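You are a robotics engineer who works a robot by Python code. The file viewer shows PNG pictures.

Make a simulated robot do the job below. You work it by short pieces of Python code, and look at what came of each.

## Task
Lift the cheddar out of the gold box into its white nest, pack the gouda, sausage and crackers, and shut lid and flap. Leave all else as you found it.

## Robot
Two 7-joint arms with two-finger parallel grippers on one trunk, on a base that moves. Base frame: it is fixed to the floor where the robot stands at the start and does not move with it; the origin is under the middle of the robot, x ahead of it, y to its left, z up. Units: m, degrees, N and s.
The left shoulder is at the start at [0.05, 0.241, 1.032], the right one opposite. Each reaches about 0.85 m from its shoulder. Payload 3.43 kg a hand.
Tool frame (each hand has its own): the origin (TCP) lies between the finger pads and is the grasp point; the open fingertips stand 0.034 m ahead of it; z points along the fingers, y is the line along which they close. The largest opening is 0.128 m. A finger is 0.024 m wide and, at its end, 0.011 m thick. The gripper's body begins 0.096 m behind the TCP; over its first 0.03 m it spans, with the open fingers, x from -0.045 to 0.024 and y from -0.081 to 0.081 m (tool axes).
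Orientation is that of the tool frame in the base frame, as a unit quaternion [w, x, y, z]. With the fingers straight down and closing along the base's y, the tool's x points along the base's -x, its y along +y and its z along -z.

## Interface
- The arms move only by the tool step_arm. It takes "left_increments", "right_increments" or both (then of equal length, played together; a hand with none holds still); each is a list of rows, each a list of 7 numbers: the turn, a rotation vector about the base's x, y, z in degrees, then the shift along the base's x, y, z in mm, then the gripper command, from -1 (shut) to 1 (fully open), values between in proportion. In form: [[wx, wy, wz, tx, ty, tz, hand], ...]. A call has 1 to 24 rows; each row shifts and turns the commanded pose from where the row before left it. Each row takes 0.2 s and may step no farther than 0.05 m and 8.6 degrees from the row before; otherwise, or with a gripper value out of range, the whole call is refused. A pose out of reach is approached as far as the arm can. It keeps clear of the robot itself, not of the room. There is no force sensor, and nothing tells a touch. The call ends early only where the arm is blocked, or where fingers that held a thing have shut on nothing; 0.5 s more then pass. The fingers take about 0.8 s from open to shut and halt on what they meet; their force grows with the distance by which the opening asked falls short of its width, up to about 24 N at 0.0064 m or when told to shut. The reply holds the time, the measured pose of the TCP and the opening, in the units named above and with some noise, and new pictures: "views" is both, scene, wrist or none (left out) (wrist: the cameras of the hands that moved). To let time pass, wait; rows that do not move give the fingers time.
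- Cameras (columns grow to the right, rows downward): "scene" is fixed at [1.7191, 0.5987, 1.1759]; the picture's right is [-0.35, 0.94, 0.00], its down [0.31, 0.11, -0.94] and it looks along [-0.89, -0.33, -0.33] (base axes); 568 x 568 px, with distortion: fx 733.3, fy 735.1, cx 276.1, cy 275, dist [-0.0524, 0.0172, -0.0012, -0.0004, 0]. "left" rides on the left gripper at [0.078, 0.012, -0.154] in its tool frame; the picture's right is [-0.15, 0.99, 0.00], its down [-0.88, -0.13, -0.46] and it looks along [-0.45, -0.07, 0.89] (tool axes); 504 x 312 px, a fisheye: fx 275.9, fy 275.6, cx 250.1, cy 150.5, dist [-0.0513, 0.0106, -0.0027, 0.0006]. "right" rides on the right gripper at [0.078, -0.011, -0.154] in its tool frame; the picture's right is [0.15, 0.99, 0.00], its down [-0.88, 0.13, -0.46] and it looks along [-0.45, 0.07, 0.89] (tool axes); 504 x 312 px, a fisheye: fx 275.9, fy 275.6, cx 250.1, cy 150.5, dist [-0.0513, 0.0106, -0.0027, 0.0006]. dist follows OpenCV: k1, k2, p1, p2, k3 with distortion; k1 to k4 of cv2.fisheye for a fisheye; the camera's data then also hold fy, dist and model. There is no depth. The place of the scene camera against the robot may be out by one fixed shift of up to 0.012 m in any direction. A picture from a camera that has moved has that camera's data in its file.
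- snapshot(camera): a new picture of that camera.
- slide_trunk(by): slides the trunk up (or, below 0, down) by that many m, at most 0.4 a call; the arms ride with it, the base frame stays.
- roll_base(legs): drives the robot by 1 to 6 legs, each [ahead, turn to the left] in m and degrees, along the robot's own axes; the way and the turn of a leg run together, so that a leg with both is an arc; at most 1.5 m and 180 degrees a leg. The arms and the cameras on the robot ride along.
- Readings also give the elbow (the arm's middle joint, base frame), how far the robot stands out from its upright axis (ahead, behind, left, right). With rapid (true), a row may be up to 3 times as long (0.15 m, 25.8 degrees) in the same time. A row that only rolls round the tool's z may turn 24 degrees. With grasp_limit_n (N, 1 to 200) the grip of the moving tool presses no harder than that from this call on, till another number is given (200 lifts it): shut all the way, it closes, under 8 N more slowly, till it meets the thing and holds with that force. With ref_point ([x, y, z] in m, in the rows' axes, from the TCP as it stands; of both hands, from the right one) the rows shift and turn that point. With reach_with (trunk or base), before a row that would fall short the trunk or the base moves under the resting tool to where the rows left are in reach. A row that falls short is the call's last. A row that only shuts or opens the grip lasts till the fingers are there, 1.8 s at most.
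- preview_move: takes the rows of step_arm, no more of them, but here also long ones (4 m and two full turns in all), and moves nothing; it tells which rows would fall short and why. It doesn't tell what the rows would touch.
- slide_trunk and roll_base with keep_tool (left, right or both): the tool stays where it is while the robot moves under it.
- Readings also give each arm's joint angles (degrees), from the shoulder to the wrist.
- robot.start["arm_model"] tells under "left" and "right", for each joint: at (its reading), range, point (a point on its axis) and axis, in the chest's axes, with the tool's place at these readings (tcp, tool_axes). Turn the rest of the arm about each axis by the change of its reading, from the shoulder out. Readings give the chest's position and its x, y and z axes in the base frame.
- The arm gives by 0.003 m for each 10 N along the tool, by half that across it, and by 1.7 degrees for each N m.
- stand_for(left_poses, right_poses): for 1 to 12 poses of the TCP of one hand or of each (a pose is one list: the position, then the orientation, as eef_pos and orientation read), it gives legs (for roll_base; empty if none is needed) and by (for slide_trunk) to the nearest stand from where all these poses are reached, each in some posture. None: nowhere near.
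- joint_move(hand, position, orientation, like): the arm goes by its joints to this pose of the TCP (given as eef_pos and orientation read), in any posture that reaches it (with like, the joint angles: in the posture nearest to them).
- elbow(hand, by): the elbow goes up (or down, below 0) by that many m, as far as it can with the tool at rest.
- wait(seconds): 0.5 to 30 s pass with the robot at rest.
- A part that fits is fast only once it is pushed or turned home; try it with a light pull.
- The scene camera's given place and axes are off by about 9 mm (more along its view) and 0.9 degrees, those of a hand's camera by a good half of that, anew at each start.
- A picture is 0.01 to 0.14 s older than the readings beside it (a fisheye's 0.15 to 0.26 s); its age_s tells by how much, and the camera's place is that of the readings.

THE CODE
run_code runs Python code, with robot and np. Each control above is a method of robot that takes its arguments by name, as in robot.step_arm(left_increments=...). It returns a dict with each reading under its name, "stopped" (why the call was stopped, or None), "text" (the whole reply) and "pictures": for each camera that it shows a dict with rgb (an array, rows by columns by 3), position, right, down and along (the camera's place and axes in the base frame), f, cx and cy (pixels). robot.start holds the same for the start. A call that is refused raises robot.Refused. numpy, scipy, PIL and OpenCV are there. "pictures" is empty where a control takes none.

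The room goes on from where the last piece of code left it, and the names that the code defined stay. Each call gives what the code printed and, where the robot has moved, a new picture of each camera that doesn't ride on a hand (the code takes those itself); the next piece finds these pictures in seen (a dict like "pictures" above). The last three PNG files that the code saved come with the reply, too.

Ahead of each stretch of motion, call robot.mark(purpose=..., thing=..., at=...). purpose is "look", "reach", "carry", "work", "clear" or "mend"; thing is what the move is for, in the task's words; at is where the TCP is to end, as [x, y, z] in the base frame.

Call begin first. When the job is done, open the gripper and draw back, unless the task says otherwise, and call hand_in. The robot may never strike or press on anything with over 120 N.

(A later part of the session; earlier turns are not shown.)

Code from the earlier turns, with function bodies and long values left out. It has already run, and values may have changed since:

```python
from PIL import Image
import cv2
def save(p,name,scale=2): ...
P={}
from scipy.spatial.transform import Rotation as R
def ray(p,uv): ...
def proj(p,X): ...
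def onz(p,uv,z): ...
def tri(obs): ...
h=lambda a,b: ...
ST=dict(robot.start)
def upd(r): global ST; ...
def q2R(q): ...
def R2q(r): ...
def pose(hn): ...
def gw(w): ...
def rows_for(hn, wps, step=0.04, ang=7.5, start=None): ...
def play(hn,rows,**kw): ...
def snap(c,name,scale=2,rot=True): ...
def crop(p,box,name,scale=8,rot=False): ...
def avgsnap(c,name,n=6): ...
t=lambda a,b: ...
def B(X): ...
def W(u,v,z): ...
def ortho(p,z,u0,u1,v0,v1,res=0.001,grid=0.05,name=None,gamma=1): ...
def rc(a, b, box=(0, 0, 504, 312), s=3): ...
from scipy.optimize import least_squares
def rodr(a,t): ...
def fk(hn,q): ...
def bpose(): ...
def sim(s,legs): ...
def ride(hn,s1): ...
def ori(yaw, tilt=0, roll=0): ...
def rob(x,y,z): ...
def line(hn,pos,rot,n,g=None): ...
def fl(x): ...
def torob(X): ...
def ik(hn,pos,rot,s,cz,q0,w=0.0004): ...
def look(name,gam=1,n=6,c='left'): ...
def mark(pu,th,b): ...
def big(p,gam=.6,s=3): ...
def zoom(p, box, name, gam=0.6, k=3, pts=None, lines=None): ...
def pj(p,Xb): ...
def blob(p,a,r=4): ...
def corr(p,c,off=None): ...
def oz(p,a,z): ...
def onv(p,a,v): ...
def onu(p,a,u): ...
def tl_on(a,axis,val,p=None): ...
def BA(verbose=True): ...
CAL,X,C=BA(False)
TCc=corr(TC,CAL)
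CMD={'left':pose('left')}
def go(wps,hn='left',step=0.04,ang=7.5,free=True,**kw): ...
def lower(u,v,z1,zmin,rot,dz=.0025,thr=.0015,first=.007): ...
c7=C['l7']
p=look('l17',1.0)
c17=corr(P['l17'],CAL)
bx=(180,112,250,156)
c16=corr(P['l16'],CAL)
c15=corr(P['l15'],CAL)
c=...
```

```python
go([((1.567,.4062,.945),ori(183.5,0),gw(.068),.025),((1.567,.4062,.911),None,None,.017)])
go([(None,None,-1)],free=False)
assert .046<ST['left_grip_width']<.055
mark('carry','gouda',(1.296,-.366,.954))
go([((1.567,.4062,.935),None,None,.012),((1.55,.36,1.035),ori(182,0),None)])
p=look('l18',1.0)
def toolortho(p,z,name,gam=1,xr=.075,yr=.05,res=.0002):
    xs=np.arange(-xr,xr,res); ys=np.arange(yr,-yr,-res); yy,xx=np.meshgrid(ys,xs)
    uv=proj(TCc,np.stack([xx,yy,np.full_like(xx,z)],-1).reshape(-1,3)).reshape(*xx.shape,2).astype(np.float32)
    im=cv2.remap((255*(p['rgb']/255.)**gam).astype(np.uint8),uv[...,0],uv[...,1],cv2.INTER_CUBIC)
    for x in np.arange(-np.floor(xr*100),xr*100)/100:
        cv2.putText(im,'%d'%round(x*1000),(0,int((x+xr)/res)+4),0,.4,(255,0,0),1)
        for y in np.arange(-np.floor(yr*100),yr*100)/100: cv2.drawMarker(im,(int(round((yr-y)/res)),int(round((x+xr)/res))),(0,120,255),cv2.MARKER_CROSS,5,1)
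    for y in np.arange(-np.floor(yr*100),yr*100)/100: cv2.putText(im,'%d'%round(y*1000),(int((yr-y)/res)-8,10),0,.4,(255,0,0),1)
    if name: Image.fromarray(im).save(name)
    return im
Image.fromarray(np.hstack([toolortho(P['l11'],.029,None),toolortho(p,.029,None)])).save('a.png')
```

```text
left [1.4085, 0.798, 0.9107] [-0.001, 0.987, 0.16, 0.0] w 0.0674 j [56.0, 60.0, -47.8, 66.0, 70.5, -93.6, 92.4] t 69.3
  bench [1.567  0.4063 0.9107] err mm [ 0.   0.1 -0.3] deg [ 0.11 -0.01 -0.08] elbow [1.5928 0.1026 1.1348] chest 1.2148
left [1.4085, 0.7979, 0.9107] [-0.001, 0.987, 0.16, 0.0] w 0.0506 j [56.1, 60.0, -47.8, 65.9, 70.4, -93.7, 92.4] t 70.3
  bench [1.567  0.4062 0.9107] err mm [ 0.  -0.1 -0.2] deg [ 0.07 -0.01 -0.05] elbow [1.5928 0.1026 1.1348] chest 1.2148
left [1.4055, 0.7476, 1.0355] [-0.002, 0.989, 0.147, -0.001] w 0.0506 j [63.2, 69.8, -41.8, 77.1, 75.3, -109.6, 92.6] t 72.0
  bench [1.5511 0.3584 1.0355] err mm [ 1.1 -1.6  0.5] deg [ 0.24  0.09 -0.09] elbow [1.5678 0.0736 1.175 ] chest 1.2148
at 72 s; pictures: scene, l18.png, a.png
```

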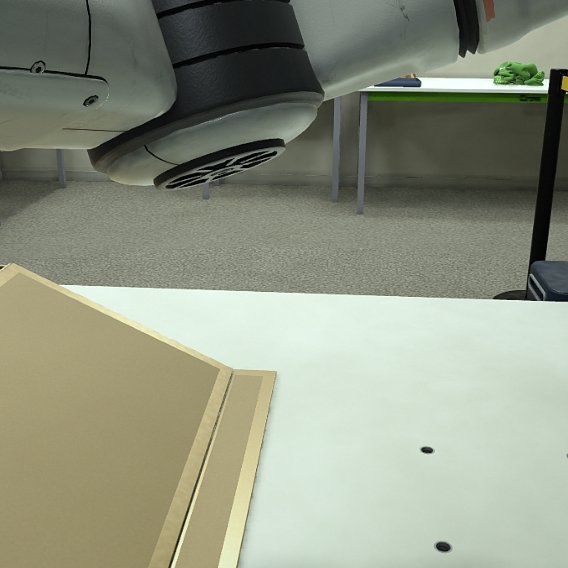

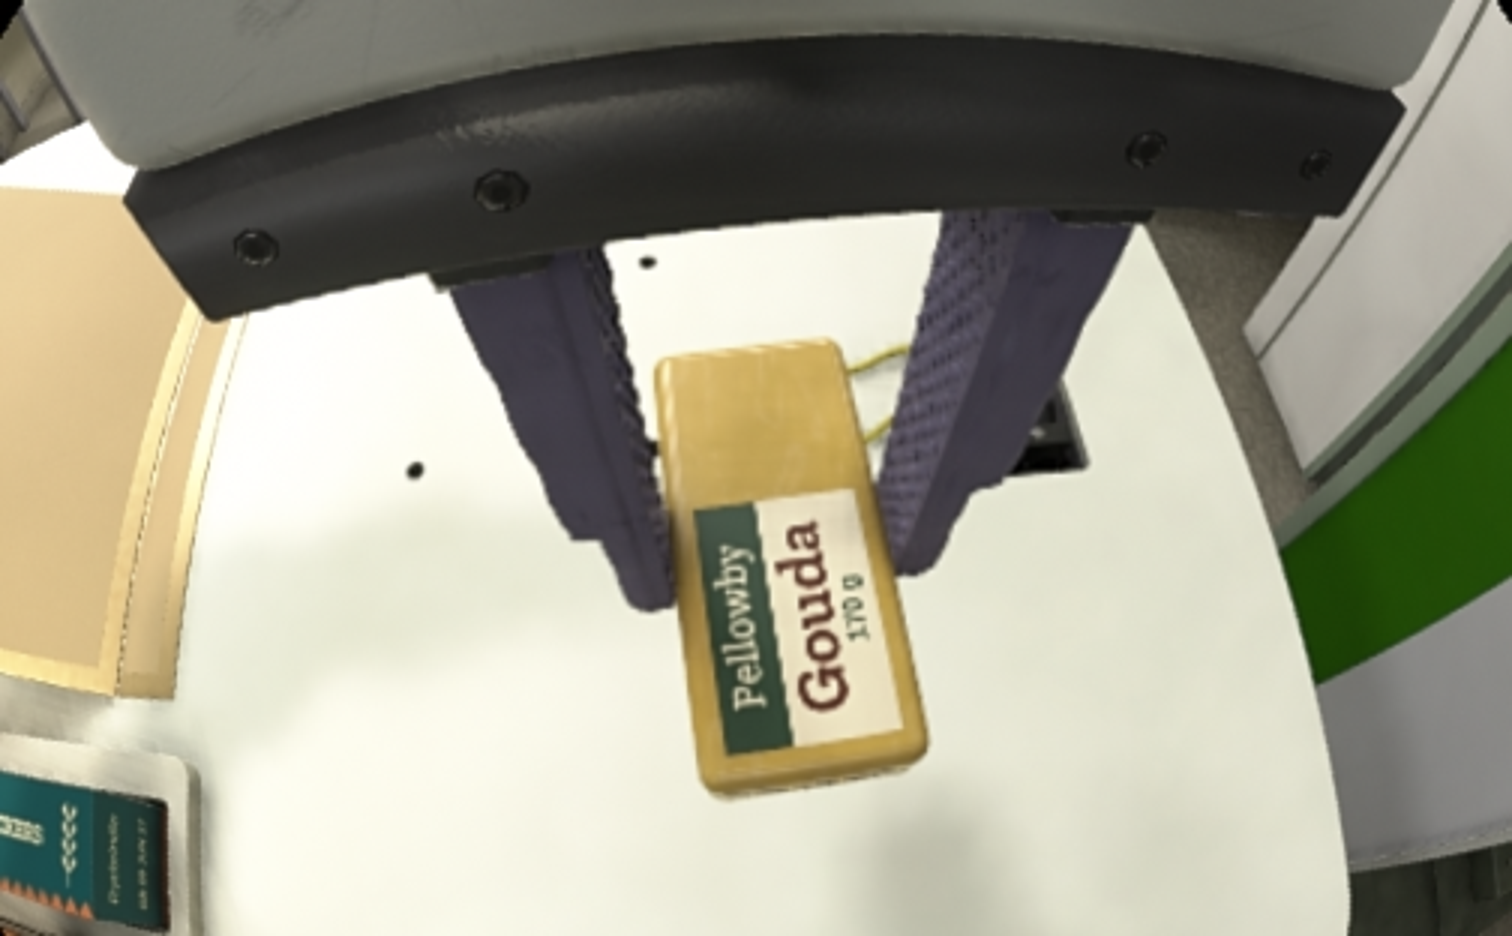

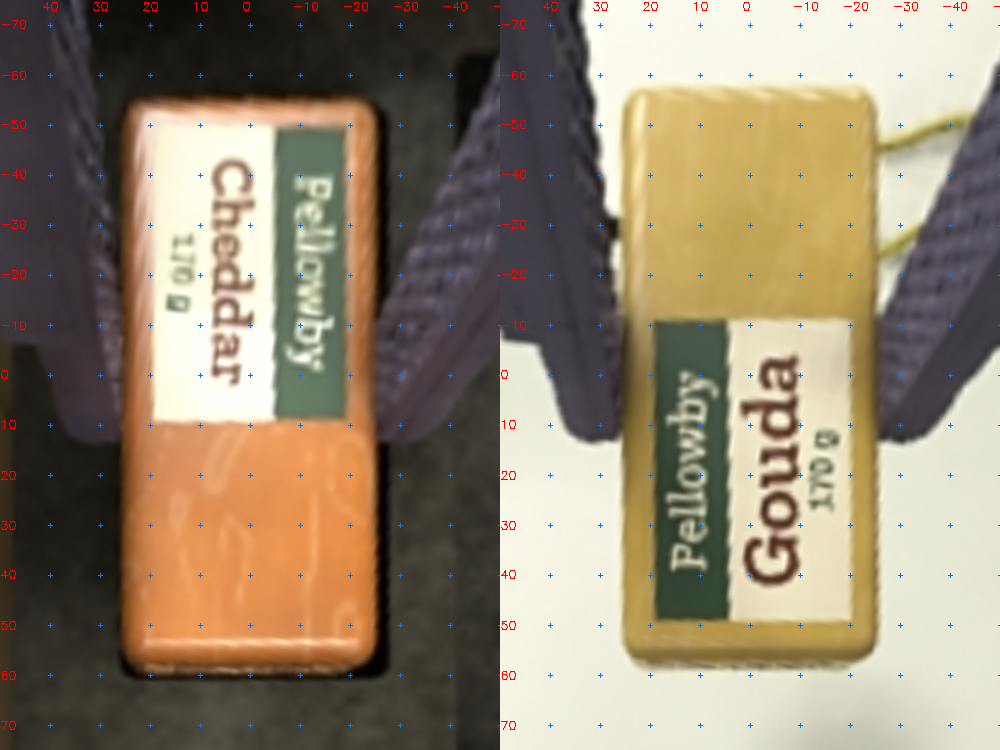

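```python
r=upd(robot.roll_base(legs=[[-0.36,0]]));print(bpose()); CMD['left']=pose('left')
go([((1.31,-.345,1.035),ori(180,0),None),((1.297,-.3655,1.015),None,None,.02),((1.297,-.3655,.985),None,None,.015)])
p=look('l19',.6); c19=corr(p,CAL); c11=corr(P['l11'],CAL)
Image.fromarray(np.hstack([ortho(c,.9203,1.22,1.40,-.41,-.27,.0002,.01,None,.45) for c in (c11,c19)])).save('a.png')
```

```text
[ 2.0968 -0.4465 90.3   ]
left [1.3477, -0.0174, 0.9856] [0.002, 0.992, 0.128, 0.001] w 0.0506 j [60.9, 114.2, -84.6, 55.7, 111.7, -79.4, 29.5] t 78.7
  bench [ 1.2973 -0.3656  0.9856] err mm [ 0.3 -0.1  0.6] deg [-0.24 -0.08 -0.3 ] elbow [ 1.5608 -0.495   1.2696] chest 1.2146
at 79 s; pictures: scene, l19.png, a.png
```

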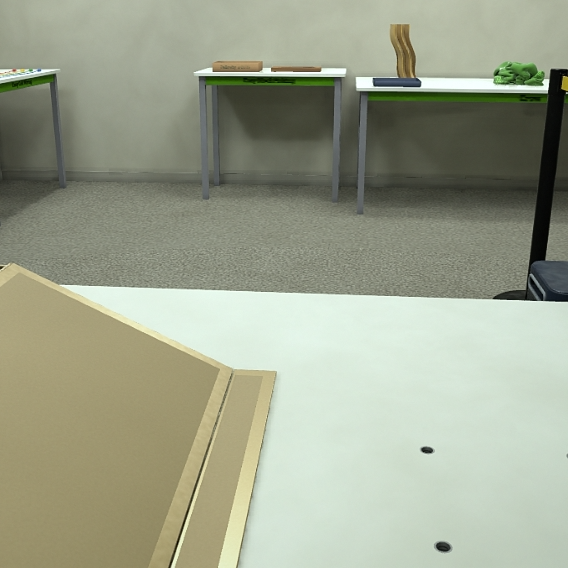

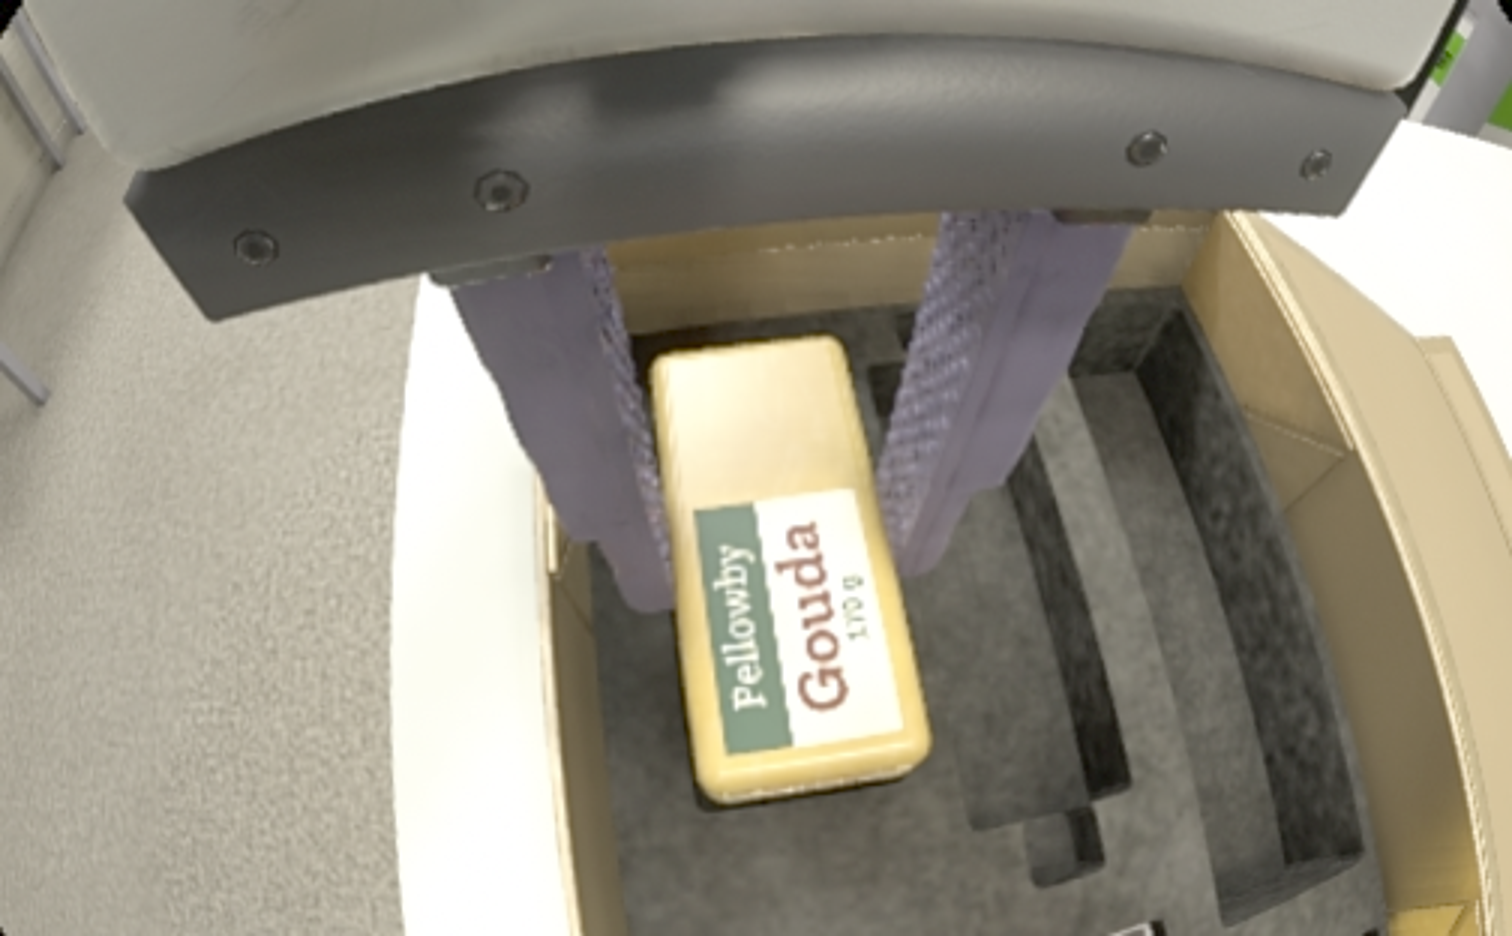

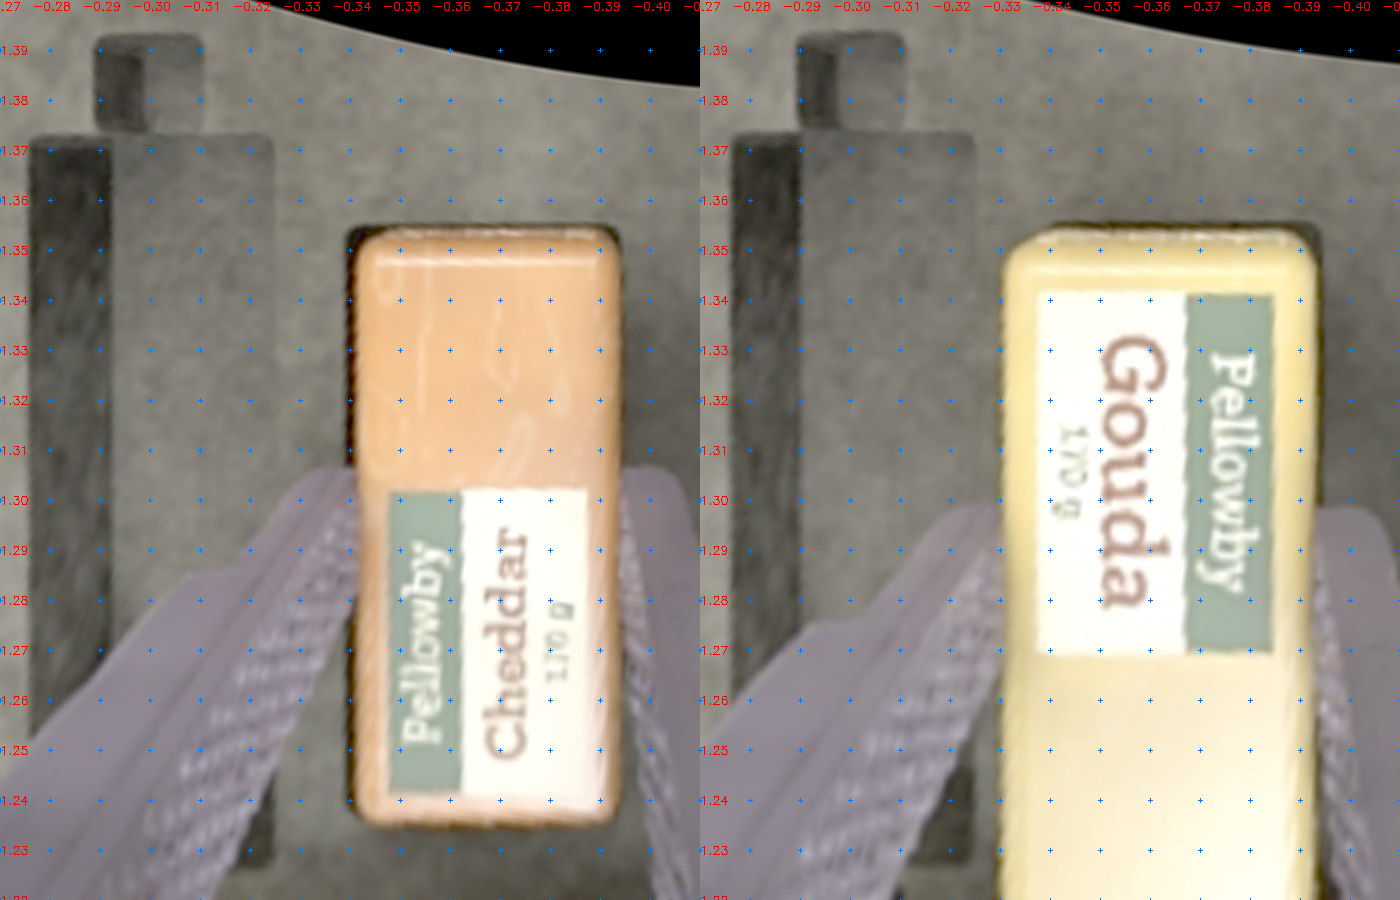

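```python
go([((1.2965,-.367,.976),ori(180,0),None,.01),((1.2965,-.367,.9545),None,None,.006)],free=False)
p=look('l20',.6)
```

```text
left [1.3464, -0.0185, 0.9611] [-0.002, 0.991, 0.131, -0.003] w 0.0506 j [63.2, 113.1, -90.4, 55.2, 113.5, -75.7, 28.8] t 80.1
  bench [ 1.2957 -0.3663  0.9611] err mm [-0.8  0.7  6.6] deg [0.27 0.31 0.06] elbow [ 1.5648 -0.4924  1.2631] chest 1.2157
at 80 s; pictures: scene, l20.png
```

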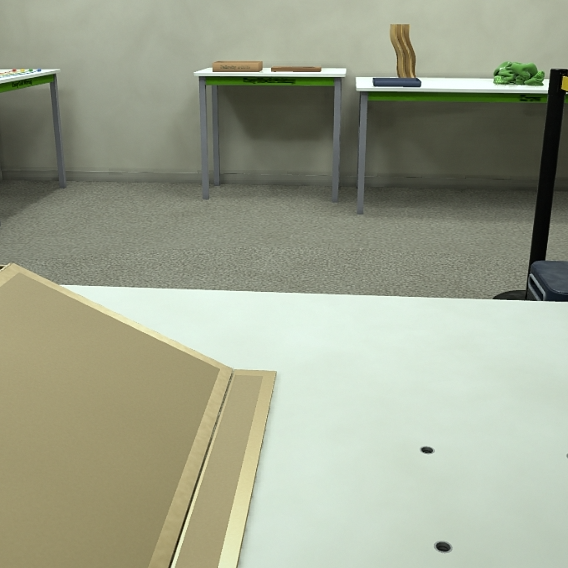

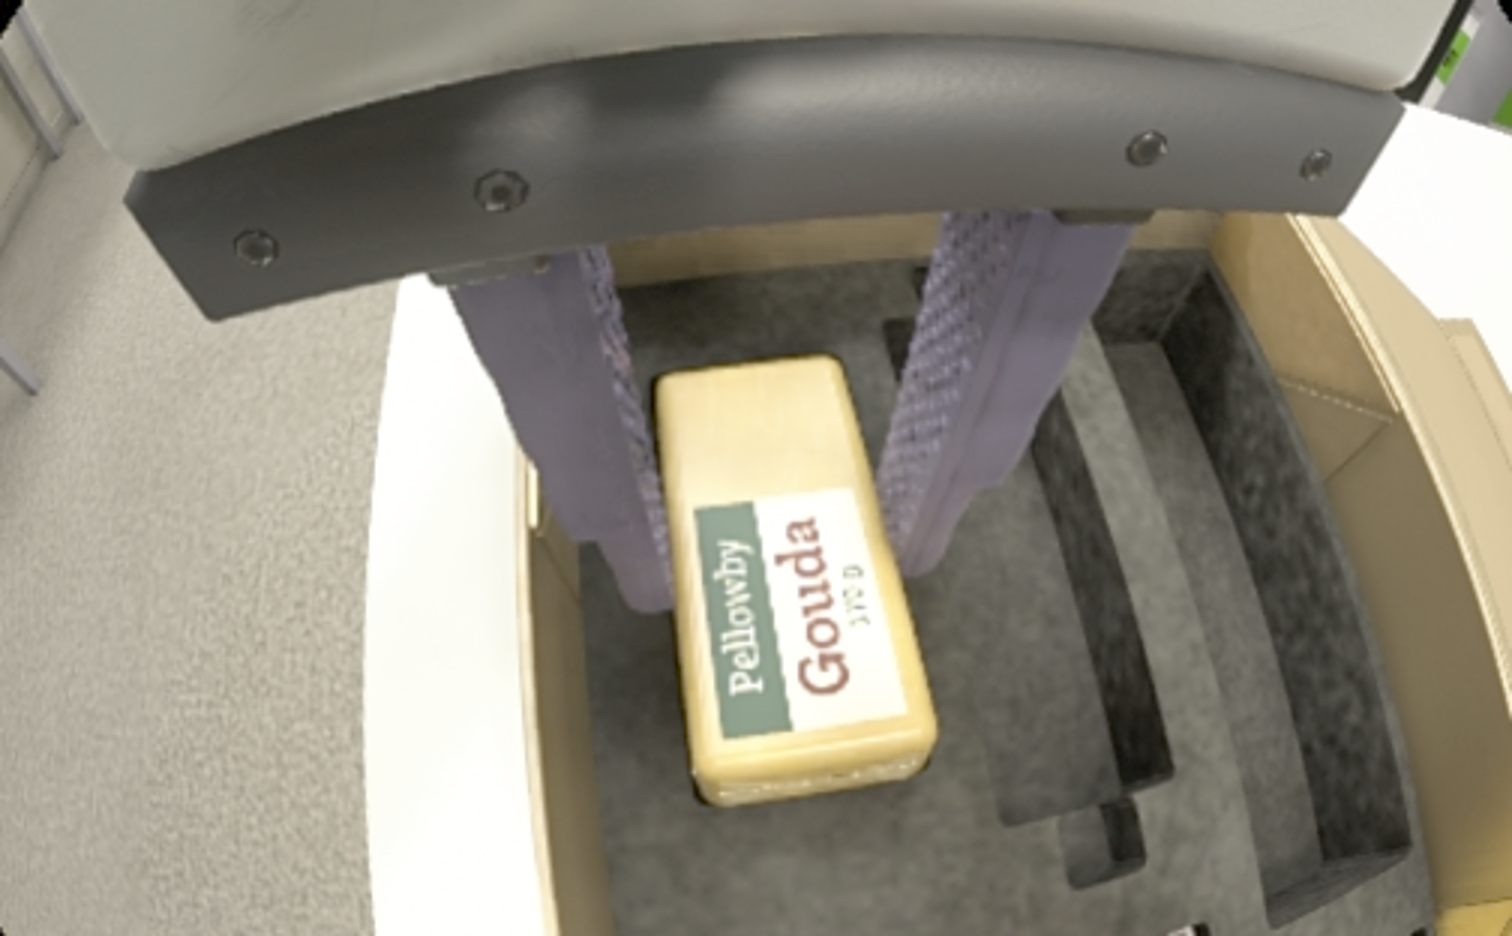

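```python
c20=corr(P['l20'],CAL)
Image.fromarray(np.hstack([ortho(c,.9203,1.22,1.40,-.41,-.27,.0002,.01,None,.6) for c in (corr(P['l10'],CAL),c20)])).save('a.png')
zoom(P['l20'],(620,320,980,840),'b.png',.9,2)
def pnp(pts,L=.0587,Wd=.038):
    M=np.array([[-L/2,Wd/2,0],[L/2,Wd/2,0],[L/2,-Wd/2,0],[-L/2,-Wd/2,0]])
    f=lambda x:(proj(TCc,R.from_euler('y',x[3]).apply(M)+x[:3])-np.array([rc(*a) for a in pts])).ravel()
    s=least_squares(f,[.02,0,.025,0]);return s.x[:3]*1000,np.degrees(s.x[3]),np.abs(s.fun).max()
print(pnp([(694,509),(726,755),(903,731),(854,489)]),pnp([(695,508),(723,739),(908,712),(853,488)]),pnp([(677,376),(701,587),(864,565),(823,362)]))
```

```text
(array([20.7249, -0.1123, 23.7869]), np.float64(0.44241336977309526), np.float64(0.6176901181434786)) (array([18.9617, -0.2169, 20.42  ]), np.float64(10.990227283256404), np.float64(0.4225879723068431)) (array([-19.3171,   0.3415,  26.8245]), np.float64(0.43367553324805486), np.float64(0.9213688108956433))
at 80 s; pictures: a.png, b.png
```

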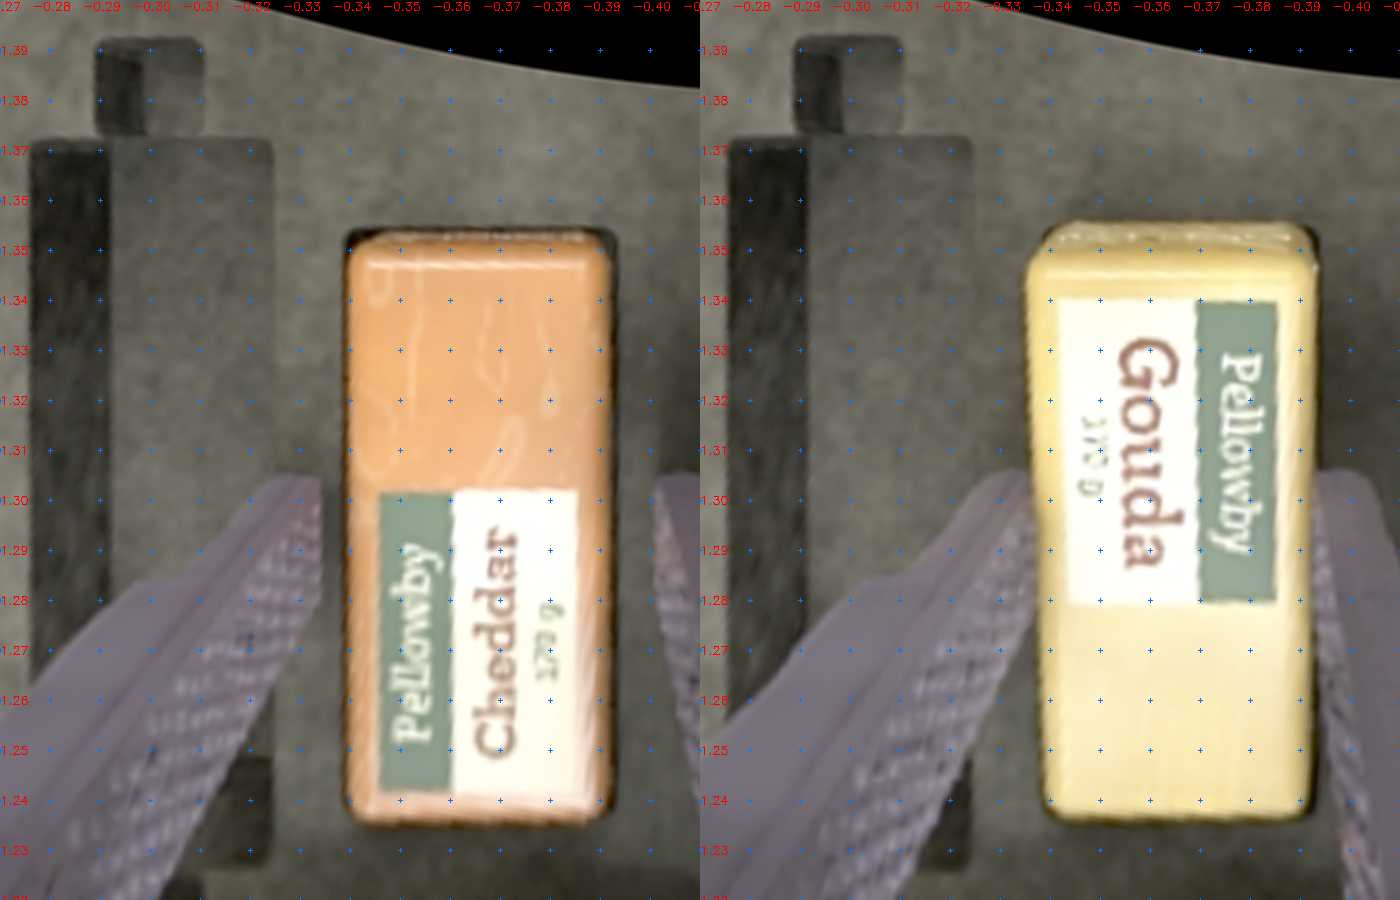

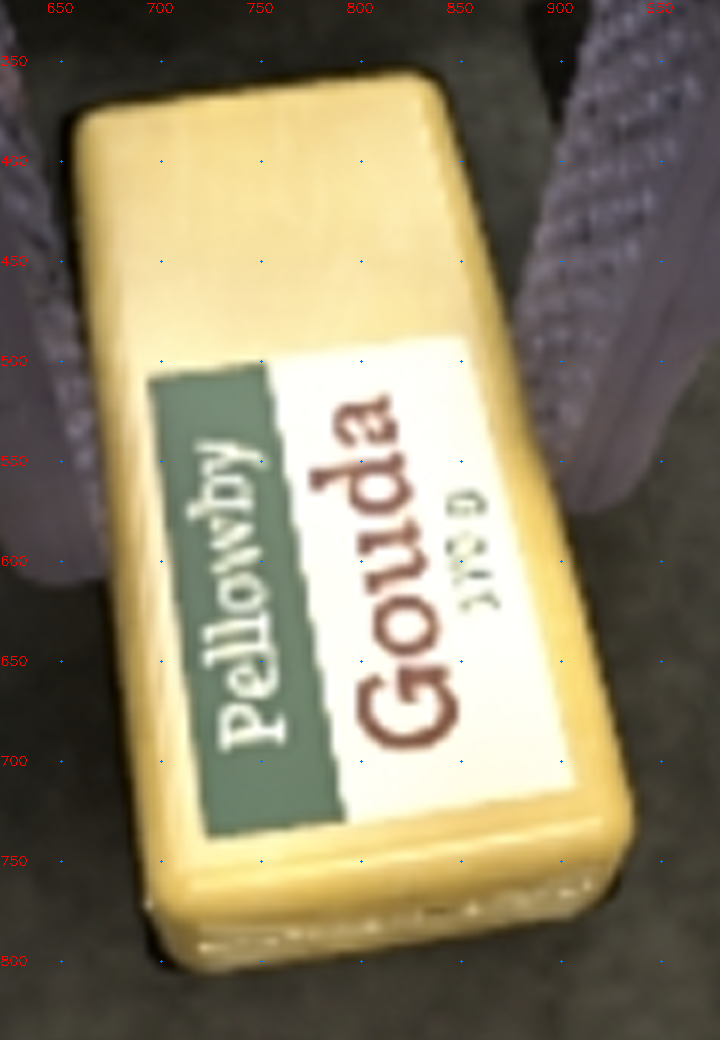

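```python
mark('mend','gouda',(1.3016,-.3665,.956))
go([((1.2957,-.3665,.9618),ori(180,.3),None,.008),((1.3005,-.3665,.969),ori(180,7),None,.006),((1.2988,-.3665,.9686),ori(180,7.3),None)],free=False)
p=look('l21',.6); c21=corr(p,CAL)
Image.fromarray(np.hstack([ortho(c,.9203,1.22,1.40,-.41,-.27,.0002,.01,None,.6) for c in (c20,c21)])).save('a.png')
```

```text
left [1.3501, -0.0169, 0.9689] [0.009, 0.99, 0.131, -0.061] w 0.0505 j [61.2, 119.5, -88.6, 68.4, 108.1, -67.8, 36.9] t 81.4
  bench [ 1.2997 -0.3658  0.9689] err mm [0.9 0.7 0.3] deg [-0.11 -0.23  0.08] elbow [ 1.5768 -0.5182  1.2814] chest 1.2151
at 81 s; pictures: scene, l21.png, a.png
```

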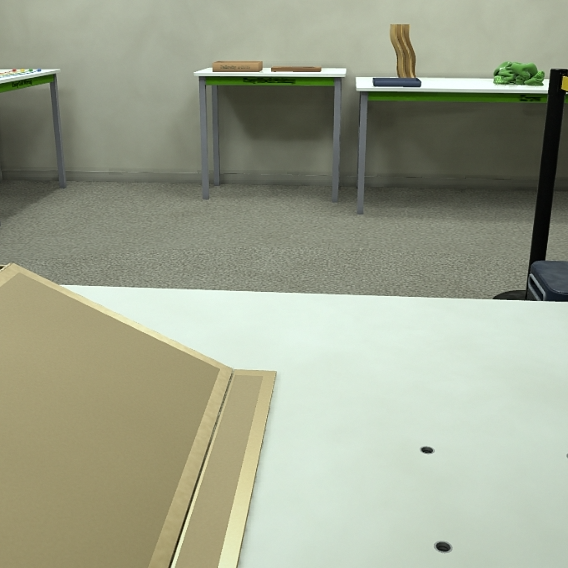

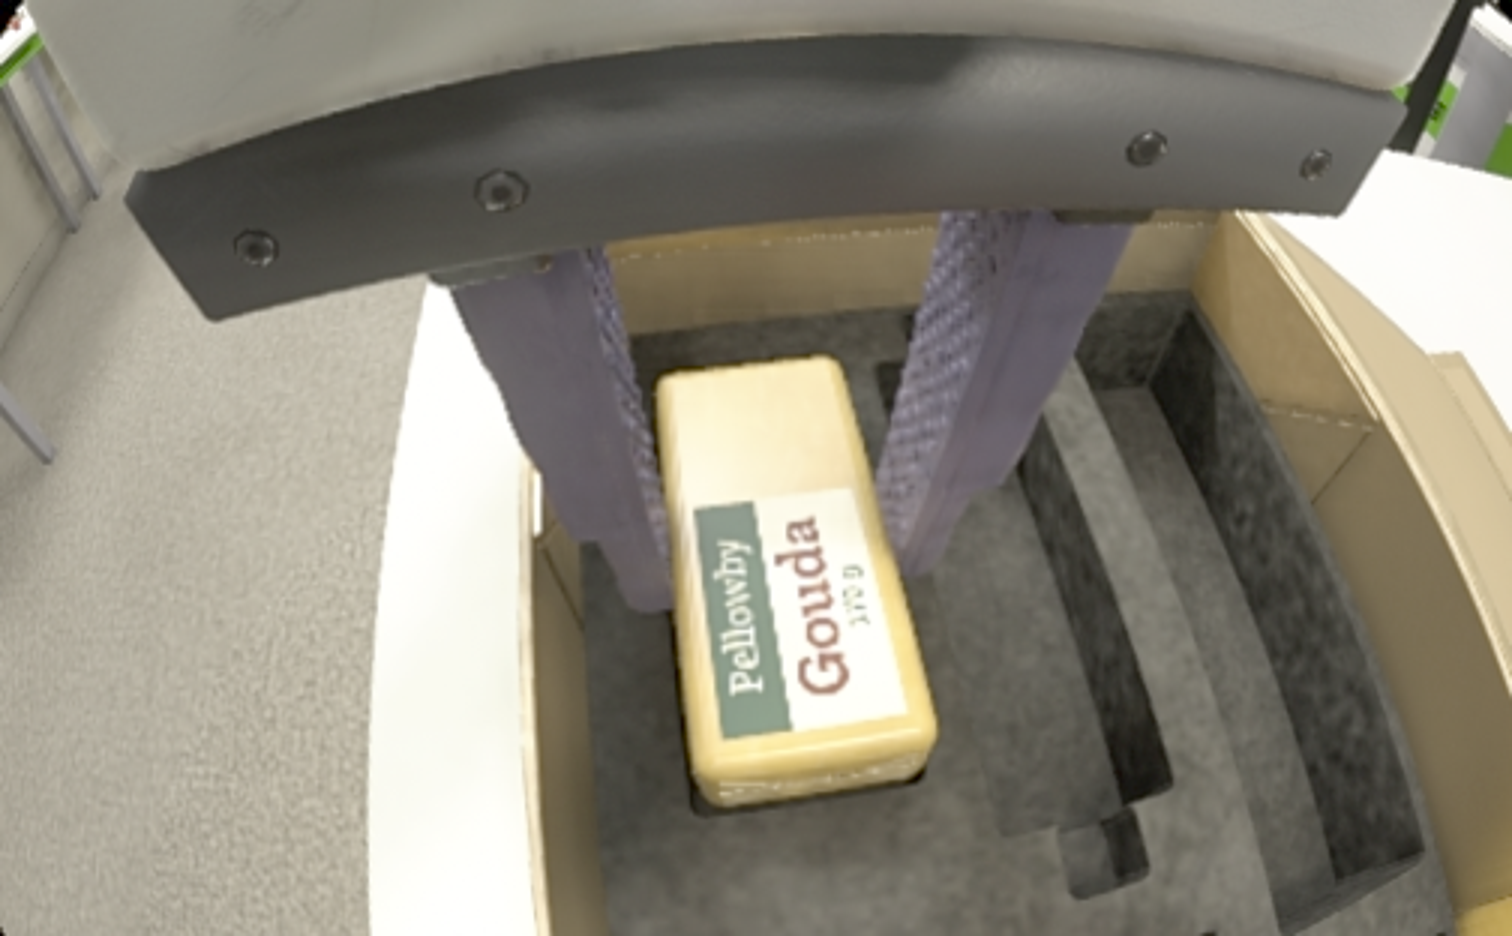

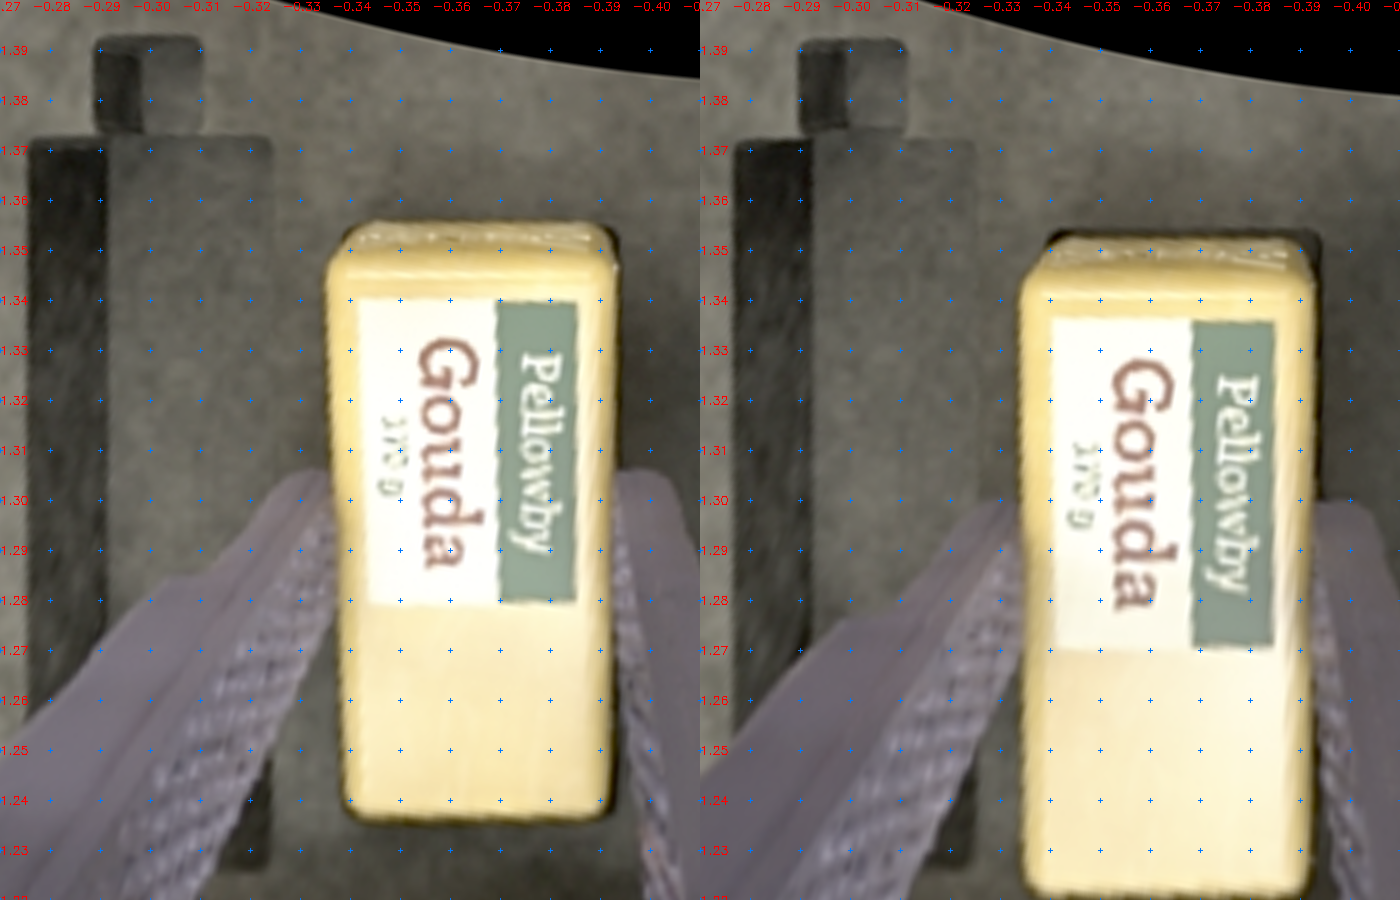

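```python
go([((1.2990,-.3668,.964),ori(180,7.5),None,.005),((1.3012,-.3668,.9558),ori(180,10.3),None,.005)],free=False)
p=look('l22',.6)
```

```text
left [1.3521, -0.0161, 0.9563] [0.009, 0.988, 0.13, -0.088] w 0.0505 j [61.2, 121.5, -91.2, 73.9, 105.7, -62.0, 40.7] t 82.4
  bench [ 1.3019 -0.3655  0.9563] err mm [0.7 1.3 0.5] deg [ 0.29 -0.16 -0.03] elbow [ 1.5805 -0.5281  1.2831] chest 1.2151
at 82 s; pictures: scene, l22.png
```

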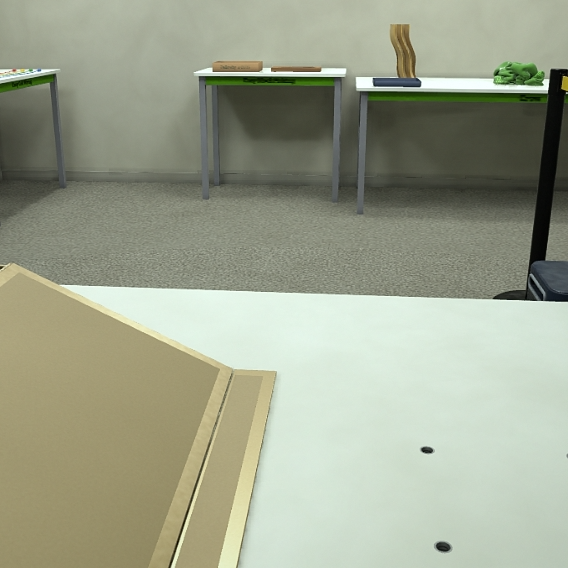

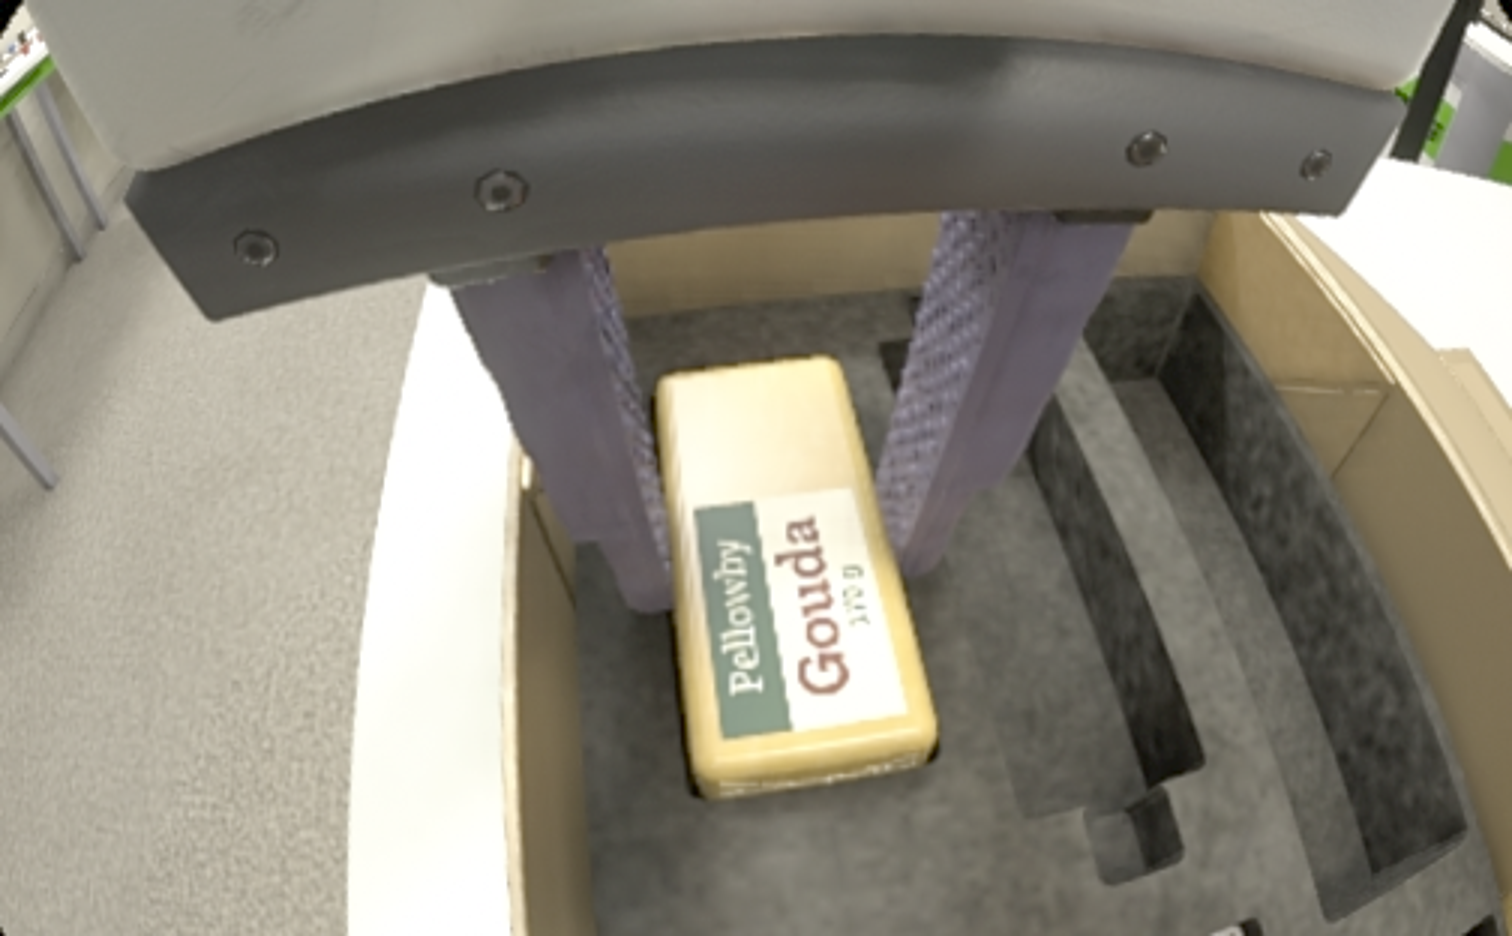

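```python
mark('clear','gouda',(1.32,-.355,1.025))
go([(None,None,gw(.061))],free=False)
p=look('l23',.6)
go([((1.305,-.3655,1.005),ori(180,7),None,.025),((1.325,-.355,1.025),ori(180,4),gw(.075))])
p=look('l24',.6); c24=corr(p,CAL)
Image.fromarray(np.hstack([ortho(c,.929,1.22,1.40,-.41,-.32,.0002,.01,None,.9) for c in (corr(P['l10'],CAL),corr(P['l23'],CAL),c24)])).save('a.png')
```

```text
left [1.3518, -0.0163, 0.9564] [0.009, 0.988, 0.13, -0.088] w 0.0616 j [61.3, 121.4, -91.2, 73.6, 105.7, -62.0, 40.6] t 83.1
  bench [ 1.3015 -0.3656  0.9564] err mm [0.3 1.2 0.6] deg [ 0.29 -0.16 -0.03] elbow [ 1.5794 -0.5225  1.2847] chest 1.2152
left [1.3731, 0.0012, 1.0262] [0.006, 0.991, 0.13, -0.037] w 0.0745 j [57.1, 123.6, -77.6, 72.9, 108.8, -77.5, 39.7] t 84.5
  bench [ 1.3266 -0.3542  1.0262] err mm [1.6 0.8 1.2] deg [-0.13  0.29 -0.05] elbow [ 1.586  -0.5275  1.3034] chest 1.2151
at 85 s; pictures: scene, l23.png, l24.png, a.png
```

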